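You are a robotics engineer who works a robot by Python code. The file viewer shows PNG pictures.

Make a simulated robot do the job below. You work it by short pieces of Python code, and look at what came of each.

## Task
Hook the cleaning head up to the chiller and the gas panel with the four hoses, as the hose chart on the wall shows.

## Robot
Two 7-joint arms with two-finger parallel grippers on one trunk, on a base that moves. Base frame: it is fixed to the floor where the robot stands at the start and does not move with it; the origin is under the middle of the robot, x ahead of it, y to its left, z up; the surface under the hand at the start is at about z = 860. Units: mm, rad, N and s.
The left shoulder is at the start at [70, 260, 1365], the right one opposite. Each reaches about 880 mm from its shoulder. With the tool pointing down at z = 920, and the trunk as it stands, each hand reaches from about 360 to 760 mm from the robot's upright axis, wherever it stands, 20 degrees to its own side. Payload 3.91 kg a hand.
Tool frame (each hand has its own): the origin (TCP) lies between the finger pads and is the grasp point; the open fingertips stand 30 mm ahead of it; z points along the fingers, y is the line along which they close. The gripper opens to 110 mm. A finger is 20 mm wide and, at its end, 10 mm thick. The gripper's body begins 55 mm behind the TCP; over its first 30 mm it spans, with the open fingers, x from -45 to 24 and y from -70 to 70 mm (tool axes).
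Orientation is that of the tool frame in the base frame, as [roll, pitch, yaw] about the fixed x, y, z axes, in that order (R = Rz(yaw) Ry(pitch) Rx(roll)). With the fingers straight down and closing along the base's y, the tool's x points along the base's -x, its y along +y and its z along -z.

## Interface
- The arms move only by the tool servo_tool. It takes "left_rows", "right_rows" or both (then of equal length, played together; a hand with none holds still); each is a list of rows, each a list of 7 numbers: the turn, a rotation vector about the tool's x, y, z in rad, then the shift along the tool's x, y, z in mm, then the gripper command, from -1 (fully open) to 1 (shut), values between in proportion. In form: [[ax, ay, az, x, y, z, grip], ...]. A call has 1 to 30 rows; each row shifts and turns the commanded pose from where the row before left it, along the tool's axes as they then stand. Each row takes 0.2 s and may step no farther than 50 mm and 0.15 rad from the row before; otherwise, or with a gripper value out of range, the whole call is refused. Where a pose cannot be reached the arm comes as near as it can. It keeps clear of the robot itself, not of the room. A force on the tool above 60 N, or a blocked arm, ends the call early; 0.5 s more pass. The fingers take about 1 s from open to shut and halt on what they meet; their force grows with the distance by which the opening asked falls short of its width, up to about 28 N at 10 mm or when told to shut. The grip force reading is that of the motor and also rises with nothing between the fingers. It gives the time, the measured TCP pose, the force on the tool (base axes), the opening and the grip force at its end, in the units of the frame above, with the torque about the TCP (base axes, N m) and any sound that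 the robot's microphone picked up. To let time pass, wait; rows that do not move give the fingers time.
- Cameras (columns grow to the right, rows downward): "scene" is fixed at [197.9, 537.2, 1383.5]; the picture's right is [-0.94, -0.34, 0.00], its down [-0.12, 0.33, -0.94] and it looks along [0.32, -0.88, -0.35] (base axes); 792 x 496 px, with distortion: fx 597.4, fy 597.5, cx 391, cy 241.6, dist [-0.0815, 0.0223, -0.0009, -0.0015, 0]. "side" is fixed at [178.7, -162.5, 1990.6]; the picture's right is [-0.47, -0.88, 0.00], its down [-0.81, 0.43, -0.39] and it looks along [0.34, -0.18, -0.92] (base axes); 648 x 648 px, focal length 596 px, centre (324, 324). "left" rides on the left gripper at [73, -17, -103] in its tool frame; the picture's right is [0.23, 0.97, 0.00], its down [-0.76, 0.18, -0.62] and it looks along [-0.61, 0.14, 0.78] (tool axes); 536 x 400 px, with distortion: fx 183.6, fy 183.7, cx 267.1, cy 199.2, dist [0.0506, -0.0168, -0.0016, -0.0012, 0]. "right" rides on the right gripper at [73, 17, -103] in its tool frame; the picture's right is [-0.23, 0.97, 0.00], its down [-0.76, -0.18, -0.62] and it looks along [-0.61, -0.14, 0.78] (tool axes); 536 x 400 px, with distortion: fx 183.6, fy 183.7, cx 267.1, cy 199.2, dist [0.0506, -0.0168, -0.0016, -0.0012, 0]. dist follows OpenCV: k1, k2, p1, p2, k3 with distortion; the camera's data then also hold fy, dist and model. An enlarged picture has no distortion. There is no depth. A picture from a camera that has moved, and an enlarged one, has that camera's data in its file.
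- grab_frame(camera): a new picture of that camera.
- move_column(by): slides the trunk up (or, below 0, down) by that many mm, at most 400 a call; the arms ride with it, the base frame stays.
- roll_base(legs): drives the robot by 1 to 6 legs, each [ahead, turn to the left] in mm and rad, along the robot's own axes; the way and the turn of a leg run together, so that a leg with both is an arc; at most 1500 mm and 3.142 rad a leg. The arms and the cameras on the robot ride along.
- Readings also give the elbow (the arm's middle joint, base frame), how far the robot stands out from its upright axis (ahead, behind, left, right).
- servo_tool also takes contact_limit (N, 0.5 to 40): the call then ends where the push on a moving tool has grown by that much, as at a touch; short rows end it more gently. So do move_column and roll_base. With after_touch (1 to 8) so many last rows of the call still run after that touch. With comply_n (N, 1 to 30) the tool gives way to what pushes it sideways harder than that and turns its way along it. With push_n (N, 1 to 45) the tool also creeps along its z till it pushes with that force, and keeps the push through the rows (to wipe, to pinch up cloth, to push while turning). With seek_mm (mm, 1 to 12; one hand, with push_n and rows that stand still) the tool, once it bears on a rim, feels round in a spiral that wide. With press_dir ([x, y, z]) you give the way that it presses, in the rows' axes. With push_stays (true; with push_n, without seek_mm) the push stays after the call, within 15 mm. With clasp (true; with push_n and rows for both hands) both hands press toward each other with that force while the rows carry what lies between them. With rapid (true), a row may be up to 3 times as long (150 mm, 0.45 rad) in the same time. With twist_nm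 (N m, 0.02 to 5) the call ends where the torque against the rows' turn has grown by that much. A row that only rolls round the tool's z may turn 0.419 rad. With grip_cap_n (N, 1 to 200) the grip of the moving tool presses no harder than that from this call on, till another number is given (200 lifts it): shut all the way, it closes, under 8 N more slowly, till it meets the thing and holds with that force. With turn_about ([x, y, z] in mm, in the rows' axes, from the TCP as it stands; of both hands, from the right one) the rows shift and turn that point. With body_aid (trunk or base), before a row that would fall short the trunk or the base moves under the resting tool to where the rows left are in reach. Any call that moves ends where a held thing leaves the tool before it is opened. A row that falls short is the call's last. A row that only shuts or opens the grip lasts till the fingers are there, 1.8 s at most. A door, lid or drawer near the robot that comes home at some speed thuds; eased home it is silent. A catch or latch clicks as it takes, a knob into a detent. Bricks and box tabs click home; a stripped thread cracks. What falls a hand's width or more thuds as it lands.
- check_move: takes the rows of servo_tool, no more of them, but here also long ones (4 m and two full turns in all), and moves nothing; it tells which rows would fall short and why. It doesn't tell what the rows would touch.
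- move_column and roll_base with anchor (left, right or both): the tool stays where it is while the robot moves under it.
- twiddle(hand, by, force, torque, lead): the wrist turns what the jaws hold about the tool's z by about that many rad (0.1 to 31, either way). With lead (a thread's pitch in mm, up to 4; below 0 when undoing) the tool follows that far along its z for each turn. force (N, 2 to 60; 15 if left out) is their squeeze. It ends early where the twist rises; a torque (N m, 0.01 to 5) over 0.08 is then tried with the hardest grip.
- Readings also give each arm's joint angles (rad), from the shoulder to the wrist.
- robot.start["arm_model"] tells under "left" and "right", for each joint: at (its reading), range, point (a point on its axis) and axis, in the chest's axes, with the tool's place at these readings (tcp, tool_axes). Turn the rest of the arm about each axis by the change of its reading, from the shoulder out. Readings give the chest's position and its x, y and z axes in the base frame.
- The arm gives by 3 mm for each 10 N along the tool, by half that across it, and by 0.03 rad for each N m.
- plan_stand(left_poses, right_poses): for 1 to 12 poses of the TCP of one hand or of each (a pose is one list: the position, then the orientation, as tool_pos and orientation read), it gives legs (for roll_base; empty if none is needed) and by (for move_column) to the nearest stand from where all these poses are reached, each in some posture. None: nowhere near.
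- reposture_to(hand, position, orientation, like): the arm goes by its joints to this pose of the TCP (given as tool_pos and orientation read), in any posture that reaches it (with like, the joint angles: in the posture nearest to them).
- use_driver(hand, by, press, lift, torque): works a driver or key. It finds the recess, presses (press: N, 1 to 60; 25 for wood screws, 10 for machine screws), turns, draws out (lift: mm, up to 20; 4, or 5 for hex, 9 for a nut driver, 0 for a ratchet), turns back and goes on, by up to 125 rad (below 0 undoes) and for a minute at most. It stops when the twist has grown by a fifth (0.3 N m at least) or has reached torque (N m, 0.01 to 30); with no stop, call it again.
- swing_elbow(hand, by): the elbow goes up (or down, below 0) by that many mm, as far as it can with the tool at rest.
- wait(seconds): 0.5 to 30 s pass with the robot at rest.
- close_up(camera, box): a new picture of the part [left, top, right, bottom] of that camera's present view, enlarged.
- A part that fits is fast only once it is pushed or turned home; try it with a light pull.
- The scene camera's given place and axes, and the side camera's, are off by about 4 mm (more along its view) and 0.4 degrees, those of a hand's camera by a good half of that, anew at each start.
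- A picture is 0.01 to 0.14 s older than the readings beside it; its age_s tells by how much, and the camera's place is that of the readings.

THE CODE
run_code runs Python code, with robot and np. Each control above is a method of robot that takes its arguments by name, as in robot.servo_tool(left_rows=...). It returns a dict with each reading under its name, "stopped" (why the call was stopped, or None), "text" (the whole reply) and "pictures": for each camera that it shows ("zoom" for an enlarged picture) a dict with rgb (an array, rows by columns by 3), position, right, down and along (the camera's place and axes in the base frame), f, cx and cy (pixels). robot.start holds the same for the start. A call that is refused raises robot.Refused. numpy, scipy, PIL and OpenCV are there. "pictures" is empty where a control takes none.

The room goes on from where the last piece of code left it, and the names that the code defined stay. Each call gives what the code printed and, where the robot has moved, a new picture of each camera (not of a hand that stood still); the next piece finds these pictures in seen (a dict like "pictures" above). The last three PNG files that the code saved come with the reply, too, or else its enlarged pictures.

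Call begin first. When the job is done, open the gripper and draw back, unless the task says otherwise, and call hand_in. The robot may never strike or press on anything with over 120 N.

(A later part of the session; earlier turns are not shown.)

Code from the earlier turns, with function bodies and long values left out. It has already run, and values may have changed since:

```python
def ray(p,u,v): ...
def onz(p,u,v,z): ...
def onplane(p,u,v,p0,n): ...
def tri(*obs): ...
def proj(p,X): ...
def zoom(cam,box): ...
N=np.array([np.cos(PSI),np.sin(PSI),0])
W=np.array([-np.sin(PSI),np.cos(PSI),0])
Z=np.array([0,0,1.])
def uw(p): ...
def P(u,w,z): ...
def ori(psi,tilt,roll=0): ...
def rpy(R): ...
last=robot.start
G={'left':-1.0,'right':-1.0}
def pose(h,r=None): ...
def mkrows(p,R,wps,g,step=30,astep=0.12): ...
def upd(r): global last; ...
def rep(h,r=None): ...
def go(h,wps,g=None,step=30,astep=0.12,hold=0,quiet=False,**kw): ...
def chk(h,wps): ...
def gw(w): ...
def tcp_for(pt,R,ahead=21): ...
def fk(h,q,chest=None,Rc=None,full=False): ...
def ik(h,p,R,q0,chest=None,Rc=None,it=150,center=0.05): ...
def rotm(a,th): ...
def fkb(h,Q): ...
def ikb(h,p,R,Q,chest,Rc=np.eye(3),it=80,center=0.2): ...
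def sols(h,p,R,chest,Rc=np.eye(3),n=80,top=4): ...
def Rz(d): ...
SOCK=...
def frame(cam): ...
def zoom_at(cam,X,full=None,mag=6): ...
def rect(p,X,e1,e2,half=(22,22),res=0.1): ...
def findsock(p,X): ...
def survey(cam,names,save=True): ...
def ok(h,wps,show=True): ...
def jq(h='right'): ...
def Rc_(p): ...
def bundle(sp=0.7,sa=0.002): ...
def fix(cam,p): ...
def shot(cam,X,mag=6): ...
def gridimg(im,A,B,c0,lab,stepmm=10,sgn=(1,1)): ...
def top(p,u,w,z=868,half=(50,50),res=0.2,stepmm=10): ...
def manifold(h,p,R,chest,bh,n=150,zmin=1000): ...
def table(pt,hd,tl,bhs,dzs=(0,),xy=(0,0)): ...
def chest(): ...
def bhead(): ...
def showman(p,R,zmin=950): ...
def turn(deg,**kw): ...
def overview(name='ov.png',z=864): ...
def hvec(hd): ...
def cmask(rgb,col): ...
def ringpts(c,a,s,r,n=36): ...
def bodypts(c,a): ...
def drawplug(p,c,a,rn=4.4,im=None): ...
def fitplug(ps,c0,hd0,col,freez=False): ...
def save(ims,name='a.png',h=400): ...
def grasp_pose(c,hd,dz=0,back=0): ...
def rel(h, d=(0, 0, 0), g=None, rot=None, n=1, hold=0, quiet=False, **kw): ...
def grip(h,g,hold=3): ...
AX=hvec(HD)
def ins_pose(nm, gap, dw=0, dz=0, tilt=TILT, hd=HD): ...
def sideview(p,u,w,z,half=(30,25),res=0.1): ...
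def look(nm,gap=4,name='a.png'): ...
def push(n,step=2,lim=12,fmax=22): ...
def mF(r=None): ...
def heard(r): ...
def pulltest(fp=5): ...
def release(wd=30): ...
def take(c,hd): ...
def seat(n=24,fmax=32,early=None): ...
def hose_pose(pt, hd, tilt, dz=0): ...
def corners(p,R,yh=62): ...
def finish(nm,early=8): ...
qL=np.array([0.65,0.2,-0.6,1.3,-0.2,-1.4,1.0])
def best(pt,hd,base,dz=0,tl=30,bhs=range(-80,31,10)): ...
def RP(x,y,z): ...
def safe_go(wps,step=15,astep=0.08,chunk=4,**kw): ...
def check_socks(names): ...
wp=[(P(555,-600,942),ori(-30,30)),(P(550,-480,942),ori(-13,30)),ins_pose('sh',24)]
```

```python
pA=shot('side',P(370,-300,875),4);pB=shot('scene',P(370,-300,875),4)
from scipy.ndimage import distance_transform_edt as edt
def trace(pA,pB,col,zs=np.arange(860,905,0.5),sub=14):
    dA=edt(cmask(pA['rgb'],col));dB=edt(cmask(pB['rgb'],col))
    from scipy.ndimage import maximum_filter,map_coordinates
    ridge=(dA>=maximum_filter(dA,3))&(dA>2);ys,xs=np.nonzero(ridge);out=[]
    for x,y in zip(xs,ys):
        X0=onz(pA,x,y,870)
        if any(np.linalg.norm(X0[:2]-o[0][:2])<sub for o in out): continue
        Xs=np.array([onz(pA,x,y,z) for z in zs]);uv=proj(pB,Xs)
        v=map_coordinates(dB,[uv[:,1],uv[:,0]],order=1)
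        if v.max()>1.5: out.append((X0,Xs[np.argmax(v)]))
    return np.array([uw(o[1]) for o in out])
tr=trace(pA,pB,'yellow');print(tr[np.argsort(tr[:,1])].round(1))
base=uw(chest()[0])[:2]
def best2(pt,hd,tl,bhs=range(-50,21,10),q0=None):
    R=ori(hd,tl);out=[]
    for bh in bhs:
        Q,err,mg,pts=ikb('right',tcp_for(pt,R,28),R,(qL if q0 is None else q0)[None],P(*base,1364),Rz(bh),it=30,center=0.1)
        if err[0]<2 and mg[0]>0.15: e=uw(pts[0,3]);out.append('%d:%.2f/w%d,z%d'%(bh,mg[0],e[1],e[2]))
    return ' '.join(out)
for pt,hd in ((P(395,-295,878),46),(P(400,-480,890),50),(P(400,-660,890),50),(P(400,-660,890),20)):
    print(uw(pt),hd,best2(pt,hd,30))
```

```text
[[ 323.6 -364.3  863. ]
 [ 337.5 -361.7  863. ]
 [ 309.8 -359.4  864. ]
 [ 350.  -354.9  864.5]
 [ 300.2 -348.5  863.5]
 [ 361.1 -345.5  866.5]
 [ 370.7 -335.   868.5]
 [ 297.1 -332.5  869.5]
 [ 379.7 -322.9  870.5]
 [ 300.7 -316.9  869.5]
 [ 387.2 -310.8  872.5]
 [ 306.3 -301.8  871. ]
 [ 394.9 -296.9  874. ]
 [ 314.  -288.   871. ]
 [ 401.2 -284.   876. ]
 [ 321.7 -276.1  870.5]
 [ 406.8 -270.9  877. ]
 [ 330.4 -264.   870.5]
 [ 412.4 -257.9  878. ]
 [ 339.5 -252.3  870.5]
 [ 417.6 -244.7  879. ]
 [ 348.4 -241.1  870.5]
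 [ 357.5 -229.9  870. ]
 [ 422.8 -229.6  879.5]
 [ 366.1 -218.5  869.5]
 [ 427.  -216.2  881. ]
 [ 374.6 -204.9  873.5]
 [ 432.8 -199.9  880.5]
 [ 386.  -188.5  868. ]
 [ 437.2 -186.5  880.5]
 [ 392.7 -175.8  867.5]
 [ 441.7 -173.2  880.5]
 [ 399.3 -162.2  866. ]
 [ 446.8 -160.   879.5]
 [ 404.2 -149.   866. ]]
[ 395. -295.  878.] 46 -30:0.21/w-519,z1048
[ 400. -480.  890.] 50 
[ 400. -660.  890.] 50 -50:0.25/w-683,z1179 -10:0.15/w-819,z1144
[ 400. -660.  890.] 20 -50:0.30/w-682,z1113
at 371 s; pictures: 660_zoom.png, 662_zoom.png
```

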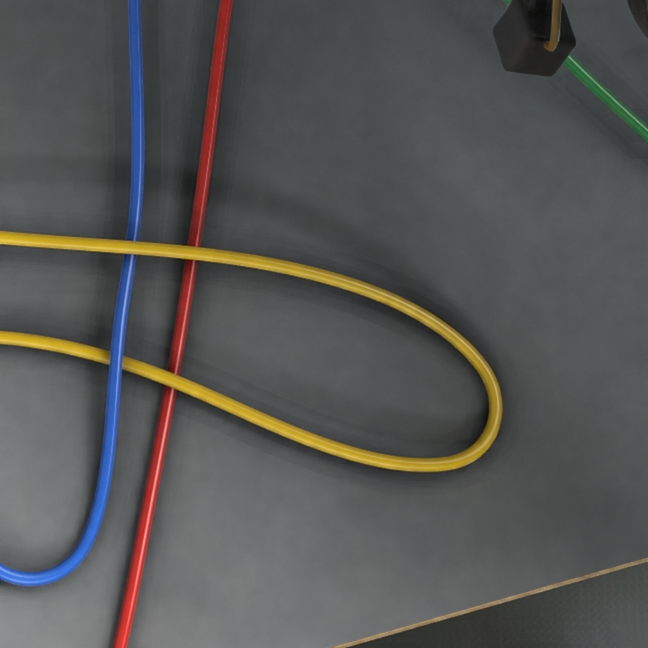

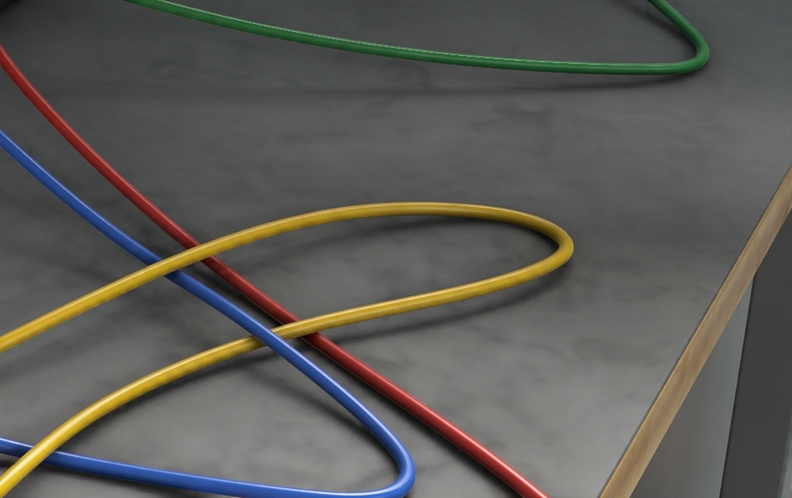

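```python
for base in (np.array([-99,-278]),np.array([-200,-290]),np.array([-280,-300])):
  for tl in (30,42):
    print(base,tl)
    for pt,hd in ((P(380,-323,871),36),(P(400,-480,890),36),(P(400,-660,890),36)):
        print('   ',uw(pt),hd,best2(pt,hd,tl,bhs=range(-40,11,10)))
```

```text
[ -99 -278] 30
    [ 380. -323.  871.] 36 -40:0.18/w-533,z1048 -30:0.26/w-527,z1025 -20:0.20/w-502,z1008
    [ 400. -480.  890.] 36 
    [ 400. -660.  890.] 36 
[ -99 -278] 42
    [ 380. -323.  871.] 36 -40:0.33/w-582,z1037 -30:0.47/w-597,z1019 -20:0.58/w-610,z1008 -10:0.63/w-625,z1004 0:0.53/w-641,z1009 10:0.42/w-660,z1025
    [ 400. -480.  890.] 36 -40:0.31/w-660,z1059 -30:0.29/w-681,z1044 -20:0.30/w-702,z1039 -10:0.33/w-718,z1041 0:0.36/w-723,z1048 10:0.37/w-714,z1058
    [ 400. -660.  890.] 36 -40:0.19/w-744,z1113 -30:0.20/w-771,z1096 -20:0.23/w-791,z1093 -10:0.28/w-801,z1100 0:0.30/w-796,z1109 10:0.28/w-775,z1116
[-200 -290] 30
    [ 380. -323.  871.] 36 -30:0.22/w-547,z1094 -20:0.35/w-550,z1058 -10:0.35/w-541,z1032 0:0.16/w-530,z1015
    [ 400. -480.  890.] 36 -40:0.19/w-607,z1154 -30:0.33/w-621,z1103
    [ 400. -660.  890.] 36 -40:0.29/w-671,z1178 -30:0.27/w-711,z1154
[-200 -290] 42
    [ 380. -323.  871.] 36 -30:0.34/w-585,z1074 -20:0.50/w-600,z1047 -10:0.64/w-611,z1030 0:0.61/w-619,z1021 10:0.62/w-630,z1022
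    [ 400. -480.  890.] 36 -40:0.30/w-636,z1133 -30:0.42/w-658,z1089 -20:0.37/w-675,z1065 -10:0.34/w-691,z1054 0:0.34/w-704,z1052 10:0.36/w-709,z1058
    [ 400. -660.  890.] 36 -40:0.26/w-681,z1163 -30:0.29/w-734,z1151 -20:0.23/w-757,z1115 -10:0.23/w-775,z1104 0:0.26/w-783,z1107 10:0.27/w-777,z1113
[-280 -300] 30
    [ 380. -323.  871.] 36 -20:0.28/w-538,z1130 -10:0.45/w-549,z1084 0:0.42/w-543,z1052 10:0.25/w-533,z1033
    [ 400. -480.  890.] 36 -30:0.18/w-583,z1181 -20:0.46/w-619,z1136 -10:0.27/w-623,z1095
    [ 400. -660.  890.] 36 -20:0.26/w-699,z1186 -10:0.22/w-712,z1142
[-280 -300] 42
    [ 380. -323.  871.] 36 -20:0.39/w-575,z1103 -10:0.58/w-592,z1068 0:0.65/w-603,z1048 10:0.61/w-610,z1038
    [ 400. -480.  890.] 36 -30:0.25/w-611,z1173 -20:0.49/w-652,z1117 -10:0.42/w-667,z1085 0:0.38/w-681,z1071 10:0.36/w-687,z1067
    [ 400. -660.  890.] 36 -20:0.24/w-709,z1167 -10:0.27/w-742,z1142 0:0.25/w-755,z1124 10:0.25/w-758,z1122
at 371 s; pictures: none, as the robot has not moved
```

```python
base=uw(chest()[0])[:2]
pt=P(371,-335,868.5);hd=37
wp=[(P(480,-400,990),ori(10,42)),(P(400,-370,960),ori(30,42)),hose_pose(pt,hd,42,30)]
if ok('right',wp+[hose_pose(pt,hd,42,0)]):
    G['right']=gw(30)
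    if safe_go(wp,step=15,astep=0.08,chunk=5):
        save([shot('right',pt,3)['rgb'],shot('scene',pt,4)['rgb']])
```

```text
right t 377.9 pos [ 271.  -419.1  922. ] uw [ 359.54 -346.14  922.  ] hd 36.6 tilt 41.9 F(uwz) [ 0.36 -0.22 -0.3 ] w 29.6 gf 0.1 stop: None {}
  q [0.166, 0.438, -0.492, 2.002, -0.92, -0.885, 0.92] elbow [ 101.18 -663.94 1024.5 ] chest [-161.1, -247.0, 1364.8]
at 378 s; pictures: scene, right, side, a.png
```

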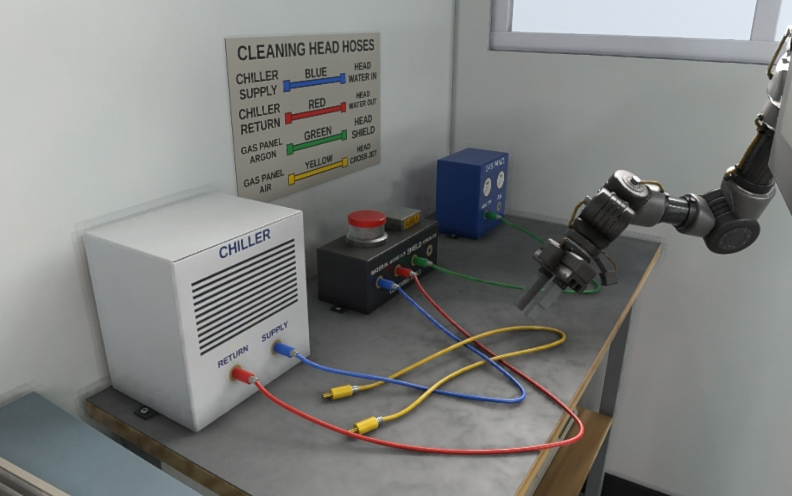

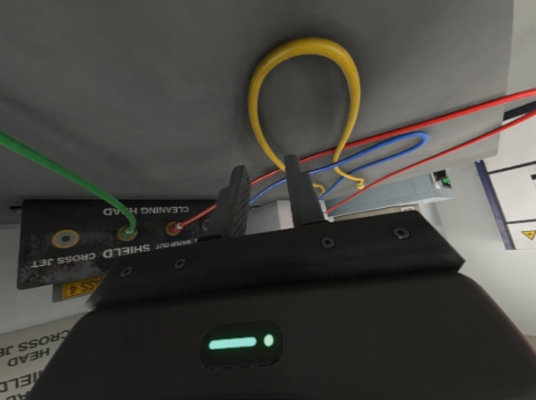

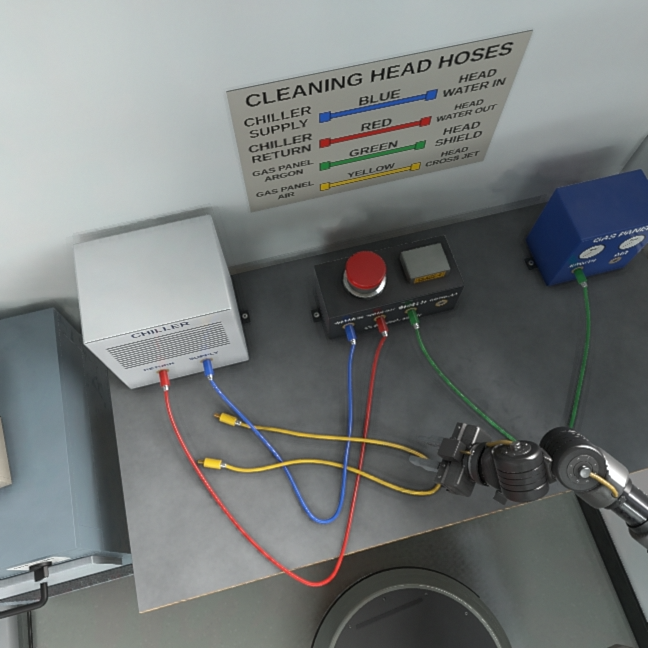

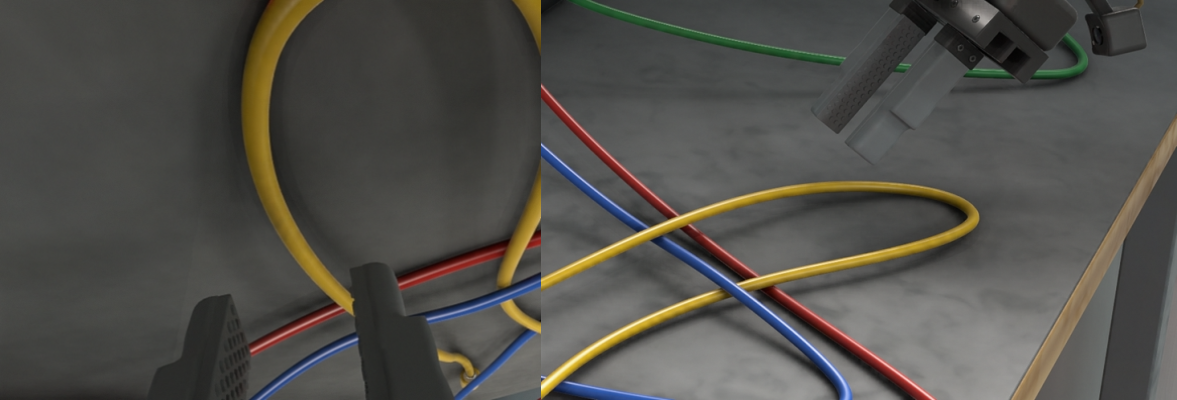

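```python
r=go('right',[hose_pose(pt,hd,42,-4)],step=1.5,contact_limit=3);jq()
rel('right',Z*0.5,quiet=True);r=grip('right',1.0)
if 4<r['right_width']<7:
    rel('right',Z*15,n=3)
    p,R=pose('right')
    if ok('right',[(p-W*340+N*20,R)]):
        r=rel('right',-W*110+N*5,n=14,hold=2,contact_limit=5);jq()
```

```text
right t 383.4 pos [ 270.9 -421.   889.5] uw [ 359.88 -348.02  889.5 ] hd 37.1 tilt 41.9 F(uwz) [0.29 0.07 0.3 ] w 29.6 gf 0.0 stop: stopped in row 25 (right hand): the force on the tool changed by as much as was asked; the commanded pose now lies on the row's line, as far along as the tool got {}
  q [0.113, 0.424, -0.501, 1.911, -0.768, -0.827, 0.73] elbow [  80.69 -660.63 1019.1 ] chest [-161.2, -247.1, 1364.8]
right t 385.0 pos [ 271.  -421.1  889.5] uw [ 360.   -348.09  889.5 ] hd 37.6 tilt 41.8 F(uwz) [ 0.41 -0.42 -0.6 ] w 4.9 gf 28.1 stop: None {}
right t 386.0 pos [ 271.7 -421.2  903. ] uw [ 360.7  -348.03  903.  ] hd 37.6 tilt 41.8 F(uwz) [-0.21  0.88 -0.2 ] w 4.9 gf 27.8 stop: None {}
right t 390.9 pos [ 249.6 -530.   903.6] uw [ 364.03 -459.    903.6 ] hd 37.6 tilt 41.8 F(uwz) [ 0.64  0.35 -0.5 ] w 4.9 gf 28.6 stop: None {}
  q [0.056, 0.67, -0.354, 1.963, -0.883, -0.59, 0.84] elbow [  67.68 -748.83 1062.9 ] chest [-160.9, -247.1, 1364.8]
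at 391 s; pictures: scene, right, side
```

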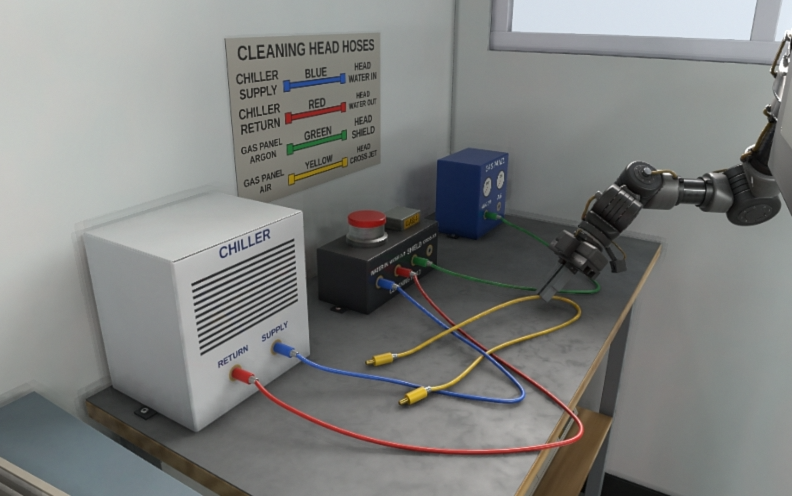

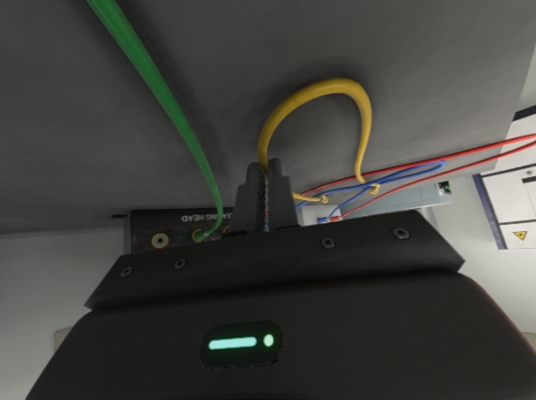

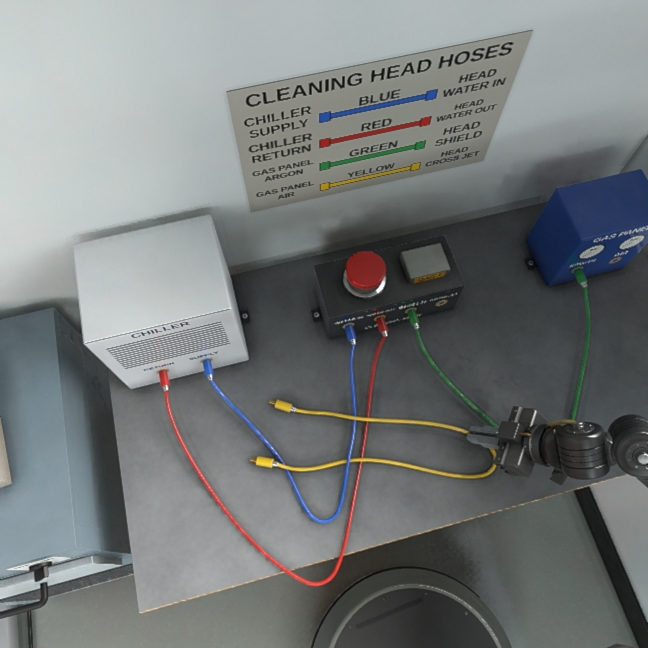

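```python
rel('right',Z*32,n=5,contact_limit=5)
wp=[(P(375,-580,938),ori(27,42))]
if ok('right',wp): safe_go(wp,step=8,chunk=5,contact_limit=5)
save([shot('scene',P(400,-220,875),4)['rgb']],h=500)
```

```text
right t 392.7 pos [ 250.9 -529.1  933.9] uw [ 365.09 -457.83  933.9 ] hd 37.6 tilt 41.8 F(uwz) [-0.91  0.81  0.2 ] w 4.9 gf 28.4 stop: None {}
right t 399.6 pos [ 231.7 -650.7  940.5] uw [ 374.17 -580.6   940.5 ] hd 26.9 tilt 42.1 F(uwz) [ 0.04 -0.61 -1.1 ] w 4.9 gf 27.5 stop: None {}
  q [-0.099, 0.902, -0.141, 2.007, -0.838, -0.44, 0.997] elbow [  36.71 -820.39 1125.5 ] chest [-161.1, -247.3, 1364.8]
at 400 s; pictures: scene, right, side, a.png
```

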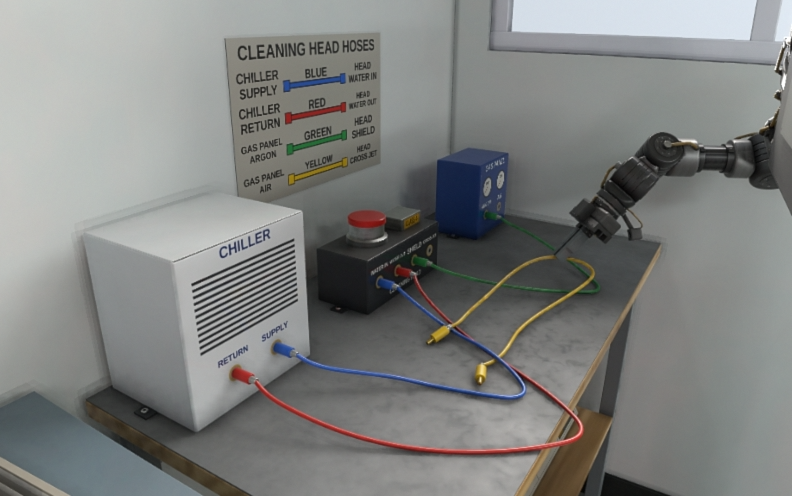

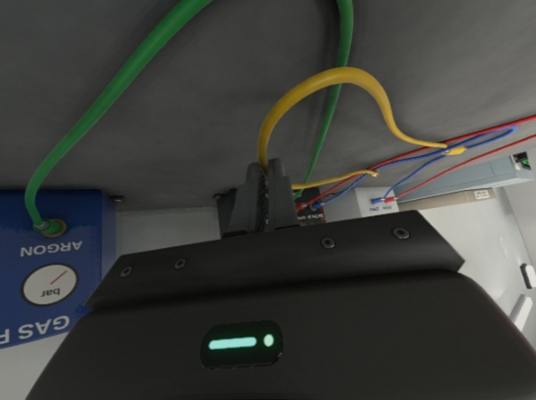

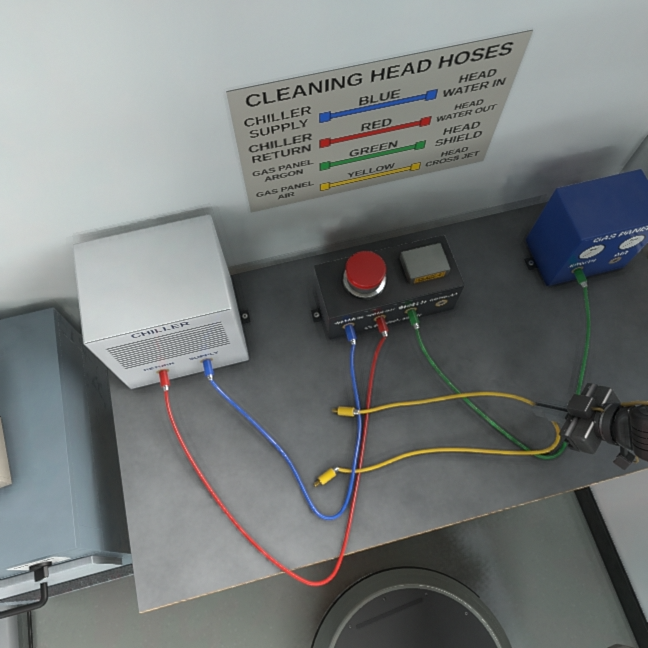

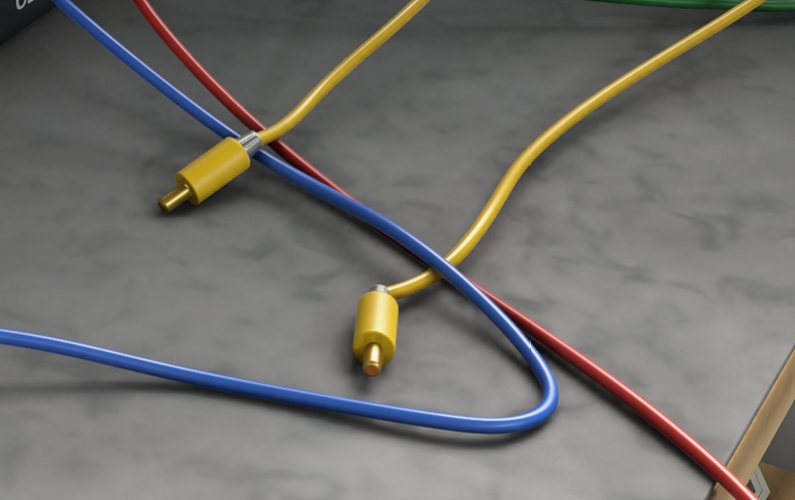

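```python
def safe_go(wps,step=15,astep=0.08,chunk=4,wlim=-850,**kw):
    p,R=pose('right');rows=mkrows(p,R,wps,G['right'],step,astep)
    for i in range(0,len(rows),chunk):
        r=upd(robot.servo_tool(right_rows=rows[i:i+chunk],**kw));e=uw(np.array(r['right_elbow']))
        if r['stopped'] or heard(r) or e[1]<wlim or e[2]<985: print('HALT',heard(r),e);rep('right');jq();return False
    rep('right');jq();return True
wp=[(P(410,-690,945),ori(12,42))]
if ok('right',wp): safe_go(wp,step=8,chunk=3,wlim=-870,contact_limit=5)
save([shot('scene',P(400,-280,875),4)['rgb']],h=500)
```

```text
right t 406.8 pos [ 241.  -763.8  944.5] uw [ 409.05 -688.59  944.5 ] hd 11.7 tilt 42.1 F(uwz) [-0.27  1.17 -0.7 ] w 5.0 gf 27.7 stop: None {}
  q [-0.187, 0.967, 0.031, 1.85, -0.771, -0.38, 1.054] elbow [  22.45 -839.76 1148.  ] chest [-161.0, -247.3, 1364.5]
at 407 s; pictures: scene, right, side, a.png
```

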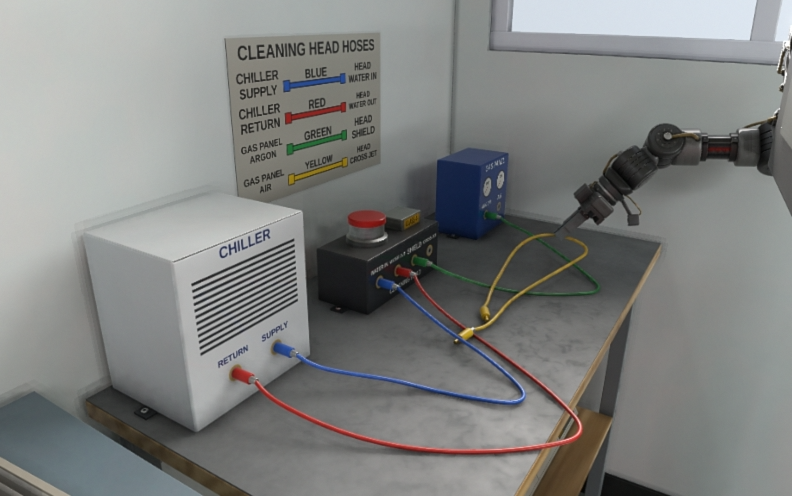

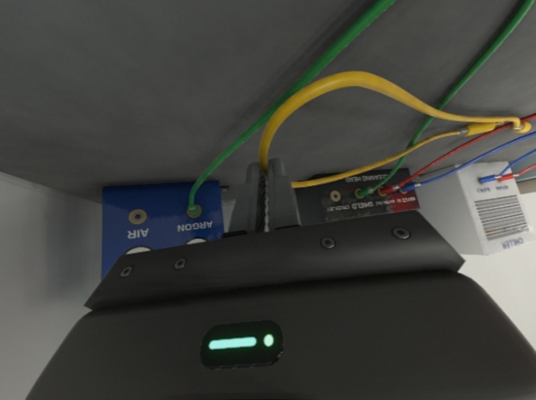

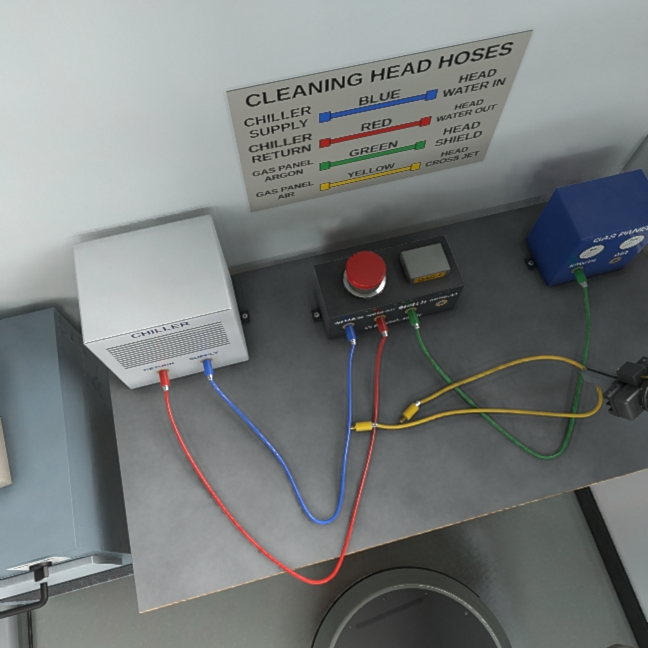

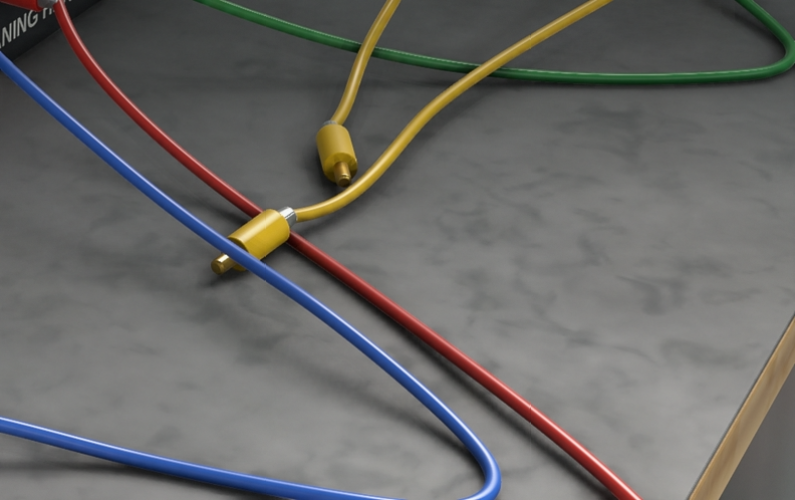

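```python
wp=[(P(405,-785,955),ori(-8,42))]
if ok('right',wp): safe_go(wp,step=8,chunk=3,wlim=-875,contact_limit=5)
overview()
```

```text
right t 413.4 pos [ 214.4 -858.2  955.4] uw [ 404.71 -786.57  955.4 ] hd -7.8 tilt 42.0 F(uwz) [-0.75  1.47  0.  ] w 4.9 gf 28.5 stop: None {}
  q [-0.339, 0.99, 0.22, 1.796, -0.696, -0.452, 1.206] elbow [  -4.92 -850.49 1163.5 ] chest [-161.0, -247.4, 1364.5]
at 413 s; pictures: scene, right, side, ov.png
```

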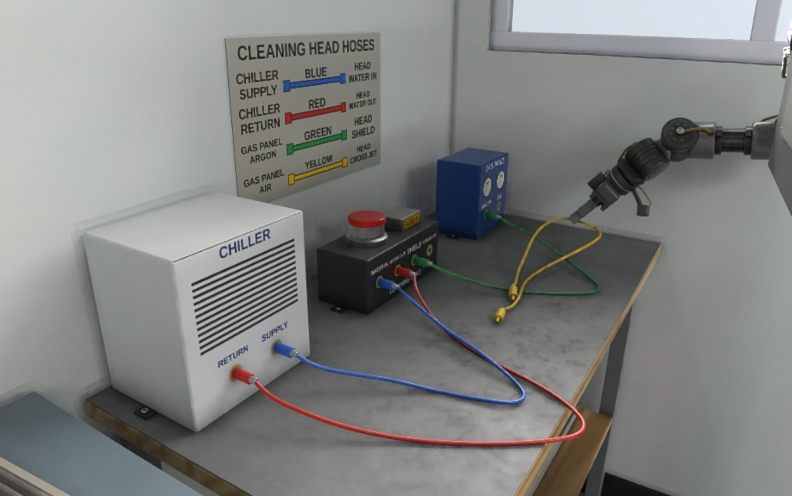

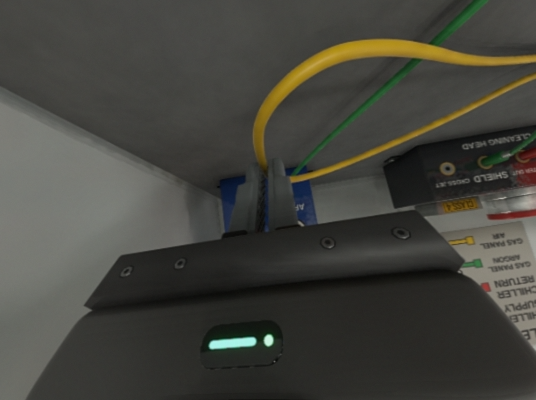

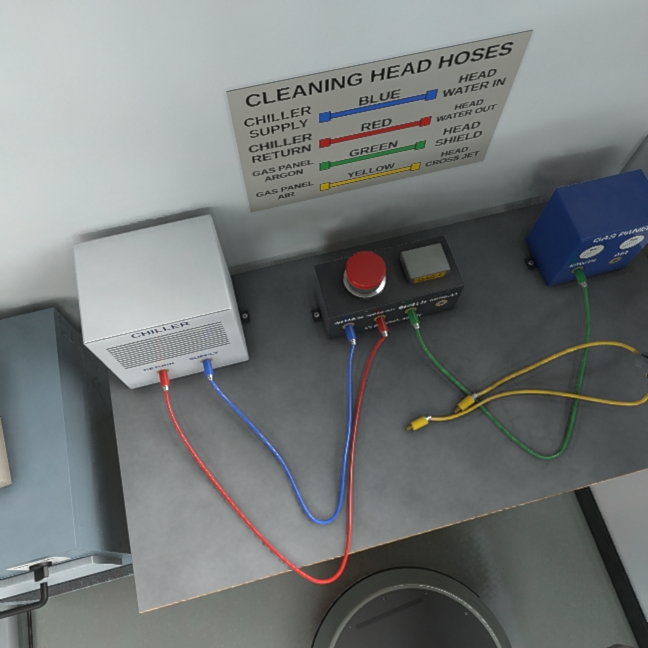

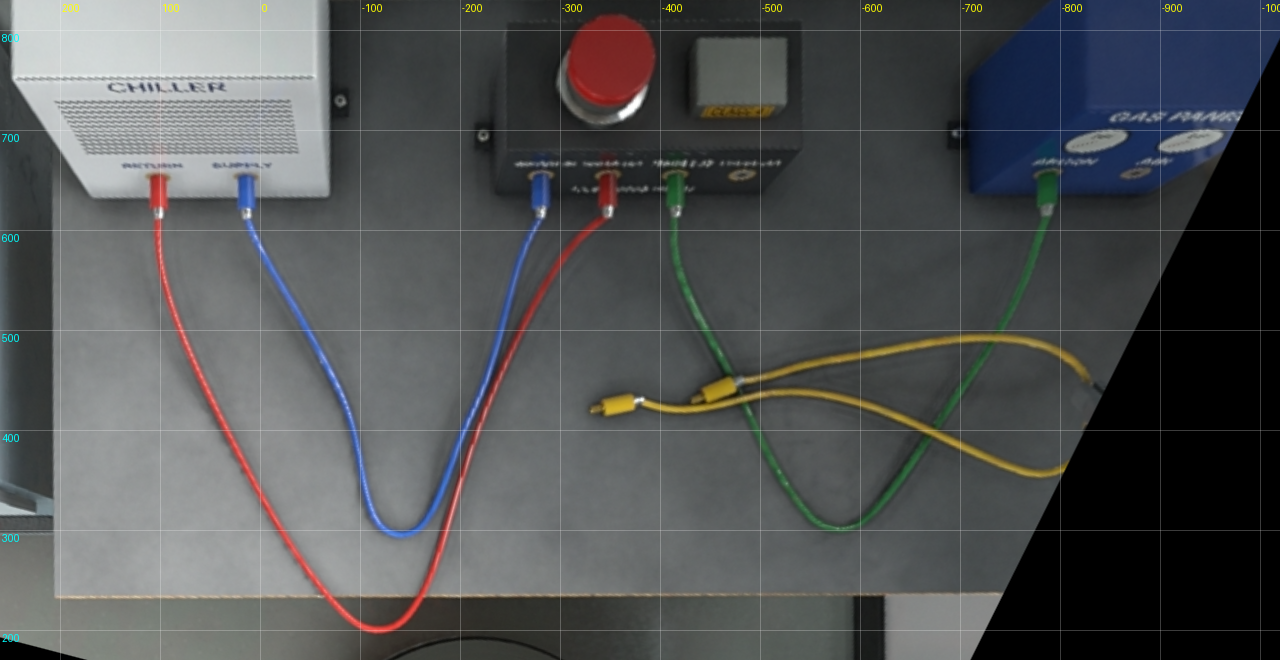

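```python
qN=np.array(last['right_joint angles'])
for pt,hd in ((P(425,-358,868),85),(P(425,-358,868),65),(P(445,-440,868),95),(P(445,-440,868),70),(P(480,-440,868),50)):
  for tl in (30,40):
    print(uw(pt),hd,tl,best2(pt,hd,tl,bhs=range(-30,41,10),q0=np.array([0.2,0.7,-0.7,1.7,-0.6,-0.6,0.5])))
```

```text
[ 425. -358.  868.] 85 30 -30:0.22/w-564,z1194 -20:0.25/w-626,z1165 -10:0.28/w-659,z1154 0:0.33/w-679,z1151 10:0.40/w-692,z1158 20:0.55/w-698,z1187 30:0.57/w-683,z1258 40:0.53/w-594,z1338
[ 425. -358.  868.] 85 40 -30:0.28/w-571,z1200 -20:0.29/w-635,z1157 -10:0.34/w-671,z1142 0:0.40/w-693,z1138 10:0.49/w-707,z1149 20:0.69/w-713,z1186 30:0.65/w-691,z1261 40:0.53/w-604,z1324
[ 425. -358.  868.] 65 30 -30:0.31/w-617,z1143 -20:0.32/w-652,z1127 -10:0.34/w-677,z1120 0:0.39/w-694,z1123 10:0.49/w-707,z1138 20:0.55/w-715,z1178 30:0.47/w-693,z1260 40:0.44/w-601,z1328
[ 425. -358.  868.] 65 40 -30:0.38/w-636,z1127 -20:0.41/w-669,z1108 -10:0.45/w-693,z1102 0:0.53/w-712,z1107 10:0.66/w-727,z1129 20:0.59/w-735,z1182 30:0.52/w-703,z1262 40:0.43/w-616,z1309
[ 445. -440.  868.] 95 30 -30:0.24/w-567,z1236 -20:0.16/w-624,z1202 -10:0.23/w-679,z1189 0:0.28/w-706,z1186 10:0.35/w-719,z1194 20:0.53/w-722,z1228 30:0.73/w-686,z1313 40:0.61/w-588,z1362
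[ 445. -440.  868.] 95 40 -20:0.36/w-611,z1214 -10:0.24/w-673,z1186 0:0.30/w-706,z1180 10:0.39/w-722,z1188 20:0.60/w-725,z1223 30:0.75/w-691,z1301 40:0.55/w-600,z1338
[ 445. -440.  868.] 70 30 -30:0.26/w-642,z1174 -20:0.28/w-689,z1155 -10:0.32/w-718,z1149 0:0.39/w-737,z1154 10:0.51/w-749,z1177 20:0.66/w-750,z1238 30:0.60/w-687,z1332 40:0.52/w-592,z1355
[ 445. -440.  868.] 70 40 -30:0.30/w-651,z1169 -20:0.34/w-700,z1144 -10:0.40/w-730,z1136 0:0.49/w-749,z1143 10:0.66/w-762,z1173 20:0.73/w-760,z1241 30:0.54/w-695,z1318 40:0.44/w-609,z1329
[ 480. -440.  868.] 50 30 -30:0.37/w-641,z1150 -20:0.35/w-680,z1130 -10:0.38/w-708,z1125 0:0.44/w-729,z1133 10:0.58/w-745,z1160 20:0.64/w-749,z1224 30:0.58/w-690,z1324 40:0.48/w-593,z1351
[ 480. -440.  868.] 50 40 -30:0.45/w-661,z1132 -20:0.47/w-696,z1112 -10:0.51/w-723,z1108 0:0.61/w-744,z1119 10:0.77/w-762,z1156 20:0.68/w-762,z1228 30:0.47/w-700,z1308 40:0.41/w-614,z1322
at 413 s; pictures: none, as the robot has not moved
```

```python
wp=[(P(385,-755,935),ori(5,42)),(P(375,-735,903),ori(12,42))]
if ok('right',wp) and safe_go(wp,step=8,chunk=3,wlim=-875,contact_limit=5):
    grip('right',gw(30));rel('right',Z*60,n=5);jq()
    overview()
```

```text
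right t 418.7 pos [ 196.7 -801.8  904.2] uw [ 374.59 -735.7   904.2 ] hd 11.8 tilt 41.9 F(uwz) [ 0.18 -0.78  0.9 ] w 4.9 gf 28.2 stop: None {}
  q [-0.353, 0.953, 0.106, 1.735, -0.668, -0.234, 0.89] elbow [ -14.95 -840.11 1152.1 ] chest [-161.0, -247.4, 1364.6]
right t 420.1 pos [ 196.7 -801.9  903.9] uw [ 374.62 -735.8   903.9 ] hd 11.9 tilt 41.9 F(uwz) [ 0.65 -0.16  0.1 ] w 29.7 gf 0.1 stop: None {}
right t 421.6 pos [ 199.3 -798.6  962.6] uw [ 376.4  -731.99  962.6 ] hd 11.8 tilt 41.9 F(uwz) [0.49 0.11 0.4 ] w 29.7 gf 0.1 stop: None {}
  q [-0.421, 1.047, 0.223, 1.883, -0.744, -0.26, 1.065] elbow [ -14.02 -862.49 1186.5 ] chest [-161.0, -247.3, 1364.5]
at 422 s; pictures: scene, right, side, ov.png
```

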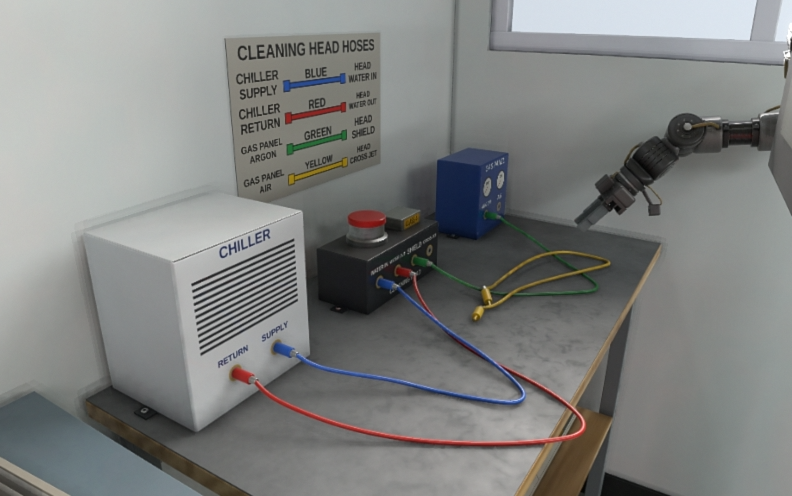

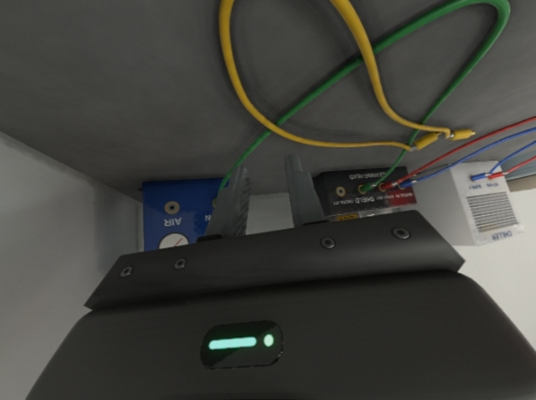

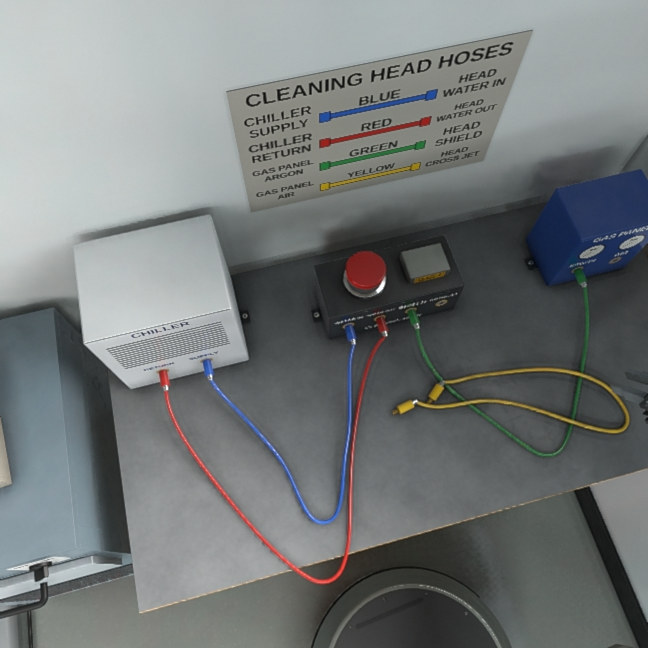

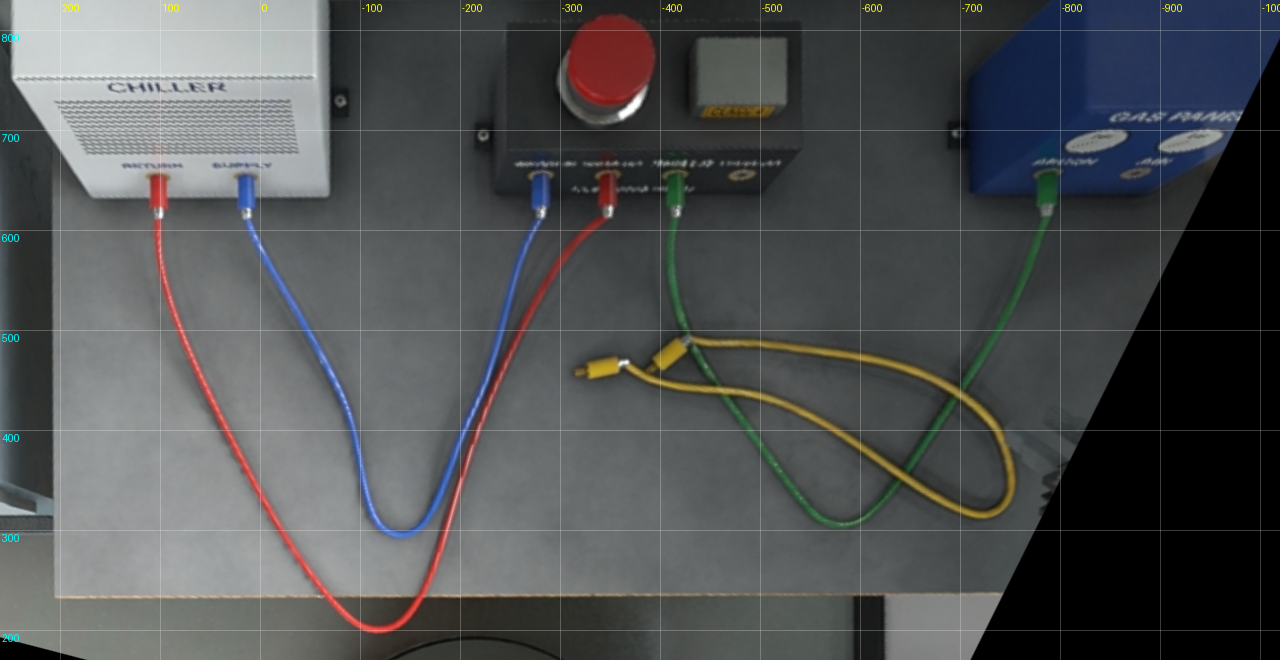

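```python
pA=shot('side',P(470,-450,875),4);pB=shot('scene',P(470,-450,875),5)
tr=trace(pA,pB,'yellow');tr=tr[np.argsort(tr[:,1])];print(tr[tr[:,0]>455].round(1))
save([pA['rgb'],pB['rgb']],h=600)
```

```text
[[ 466.9 -609.7  877.5]
 [ 470.3 -590.6  877.5]
 [ 472.8 -576.2  876.5]
 [ 475.2 -559.5  876. ]
 [ 478.3 -541.9  874. ]
 [ 481.  -525.8  872. ]
 [ 483.8 -510.2  869.5]
 [ 485.2 -495.9  868.5]
 [ 486.1 -481.3  867.5]
 [ 488.1 -466.6  866.5]
 [ 485.  -449.3  872. ]
 [ 489.7 -437.8  860. ]
 [ 478.8 -413.4  868. ]
 [ 469.8 -402.7  867.5]
 [ 458.9 -389.4  876. ]
 [ 456.7 -365.1  888. ]
 [ 464.8 -350.6  860. ]
 [ 460.1 -334.9  867.5]
 [ 455.2 -318.7  877. ]]
at 422 s; pictures: a.png
```

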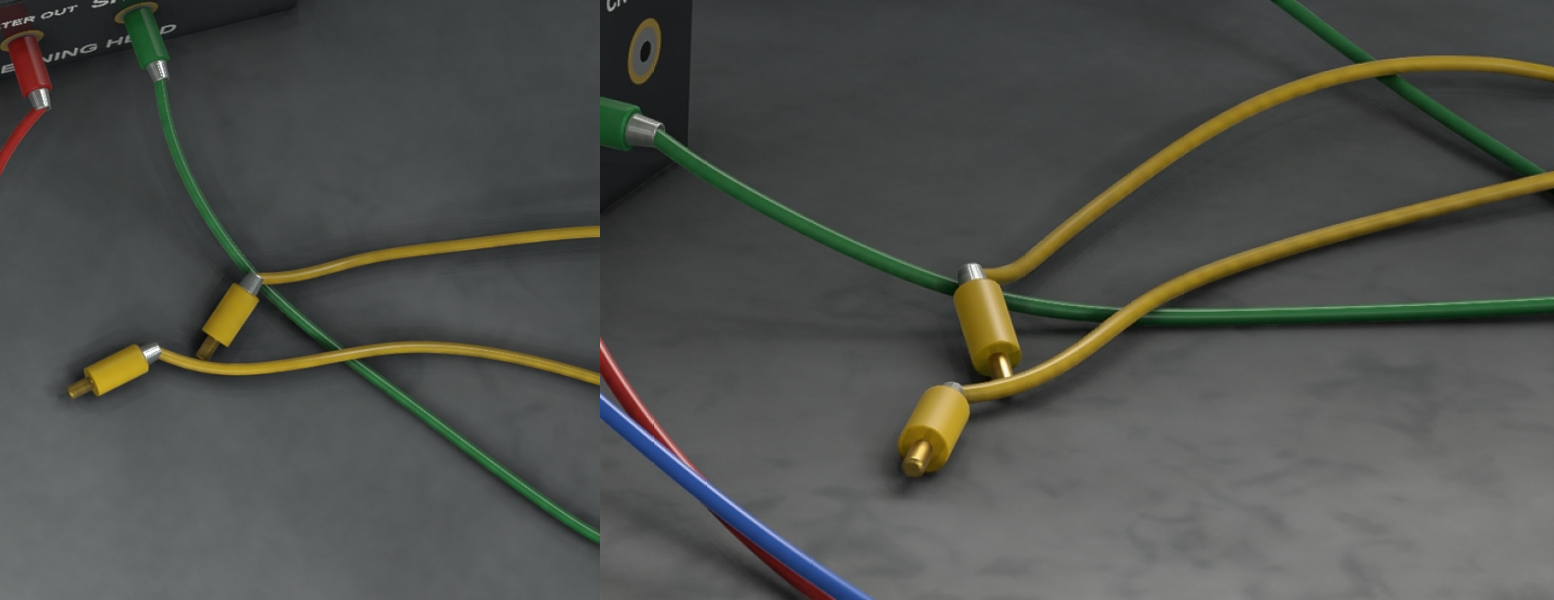

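```python
pt=P(485,-495,868.5);hd=72
wp=[(P(450,-580,965),ori(35,38)),(P(480,-510,950),ori(65,35)),hose_pose(pt,hd,35,28)]
if ok('right',wp+[hose_pose(pt,hd,35,0)]):
    G['right']=gw(26)
    if safe_go(wp,step=12,astep=0.07,chunk=3,wlim=-880):
        r=go('right',[hose_pose(pt,hd,35,-4)],step=1.5,contact_limit=3);jq()
        rel('right',Z*0.5,quiet=True);r=grip('right',1.0)
        save([shot('right',pt,3)['rgb'],shot('scene',pt,5)['rgb']])
```

```text
right t 431.0 pos [ 352.3 -607.2  920.9] uw [ 481.65 -510.71  920.9 ] hd 71.8 tilt 35.1 F(uwz) [ 0.34 -0.13 -0.4 ] w 25.8 gf 0.0 stop: None {}
  q [0.768, 0.707, -0.778, 1.223, -1.276, -0.044, 0.374] elbow [ 246.24 -731.91 1162.9 ] chest [-160.3, -247.2, 1365.9]
right t 436.2 pos [ 358.1 -603.3  890.4] uw [ 486.4  -505.59  890.4 ] hd 71.8 tilt 35.1 F(uwz) [-0.64 -0.77  0.4 ] w 25.8 gf 0.4 stop: stopped in row 23 (right hand): the force on the tool changed by as much as was asked; the commanded pose now lies on the row's line, as far along as the tool got {}
  q [0.759, 0.663, -0.813, 1.112, -1.222, -0.035, 0.29] elbow [ 250.15 -720.1  1155.8 ] chest [-160.9, -246.8, 1364.9]
right t 438.0 pos [ 358.4 -604.8  891.8] uw [ 487.04 -506.98  891.8 ] hd 72.4 tilt 35.1 F(uwz) [-0.2  -0.46 -0.2 ] w 5.4 gf 28.4 stop: None {}
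at 438 s; pictures: scene, right, side, a.png
```

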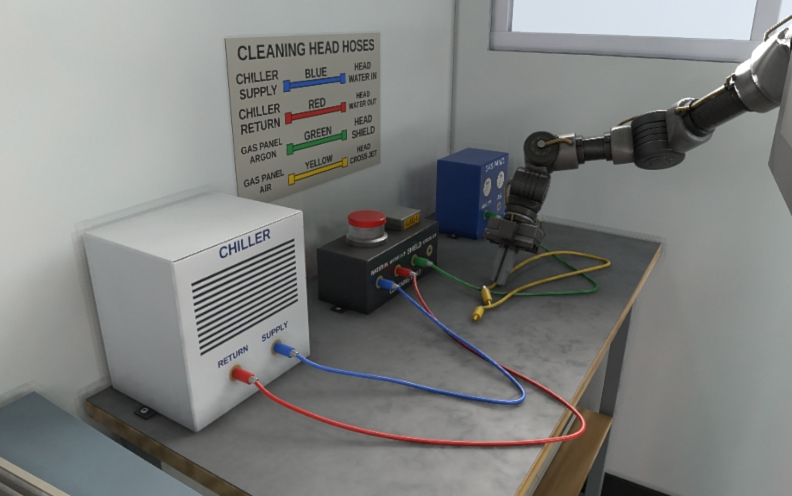

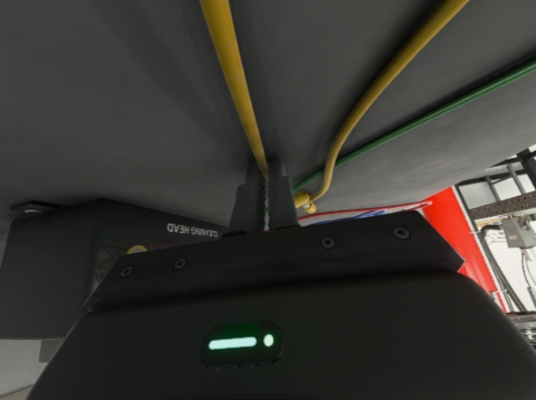

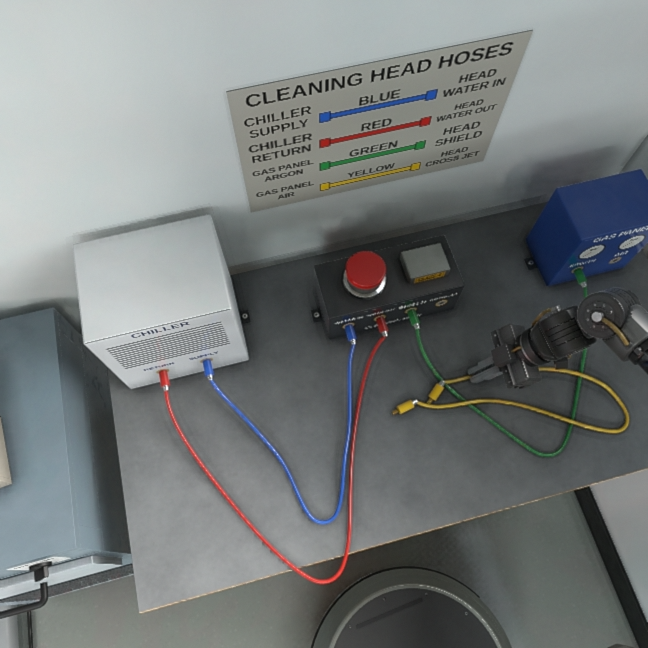

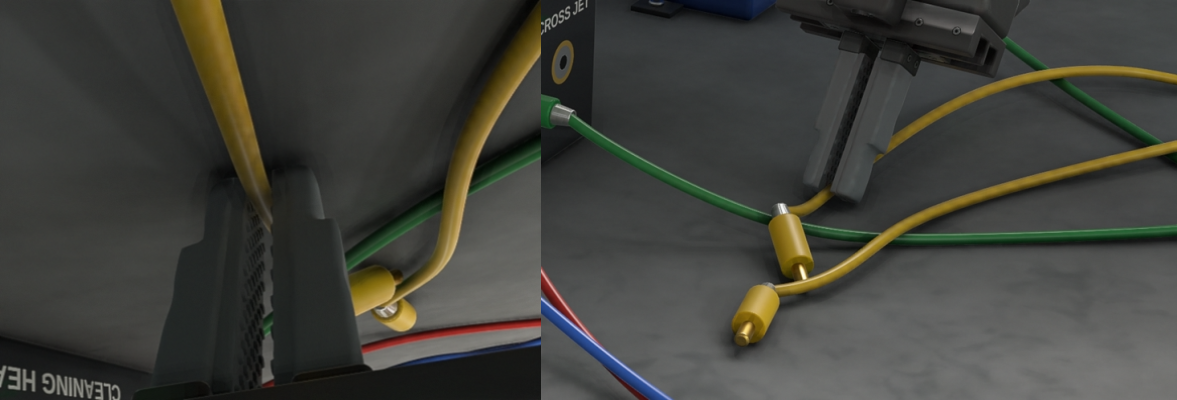

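```python
rel('right',Z*45,n=6,contact_limit=5)
wp=[(P(490,-580,937),ori(40,35)),(P(480,-650,935),ori(5,35))]
if ok('right',wp): safe_go(wp,step=8,astep=0.05,chunk=4,wlim=-875)
overview()
```

```text
right t 440.3 pos [ 357.3 -605.   933.7] uw [ 486.01 -507.43  933.7 ] hd 72.2 tilt 35.0 F(uwz) [-0.46 -0.21 -0.6 ] w 5.4 gf 27.7 stop: None {}
right t 448.7 pos [ 318.2 -741.   936.5] uw [ 479.   -648.76  936.5 ] hd 5.1 tilt 35.0 F(uwz) [ 0.82 -0.01  0.4 ] w 4.9 gf 28.2 stop: None {}
  q [0.33, 0.979, -0.504, 1.71, -0.822, -0.552, 1.342] elbow [ 127.76 -822.35 1165.5 ] chest [-161.0, -246.9, 1365.1]
at 449 s; pictures: scene, right, side, ov.png
```

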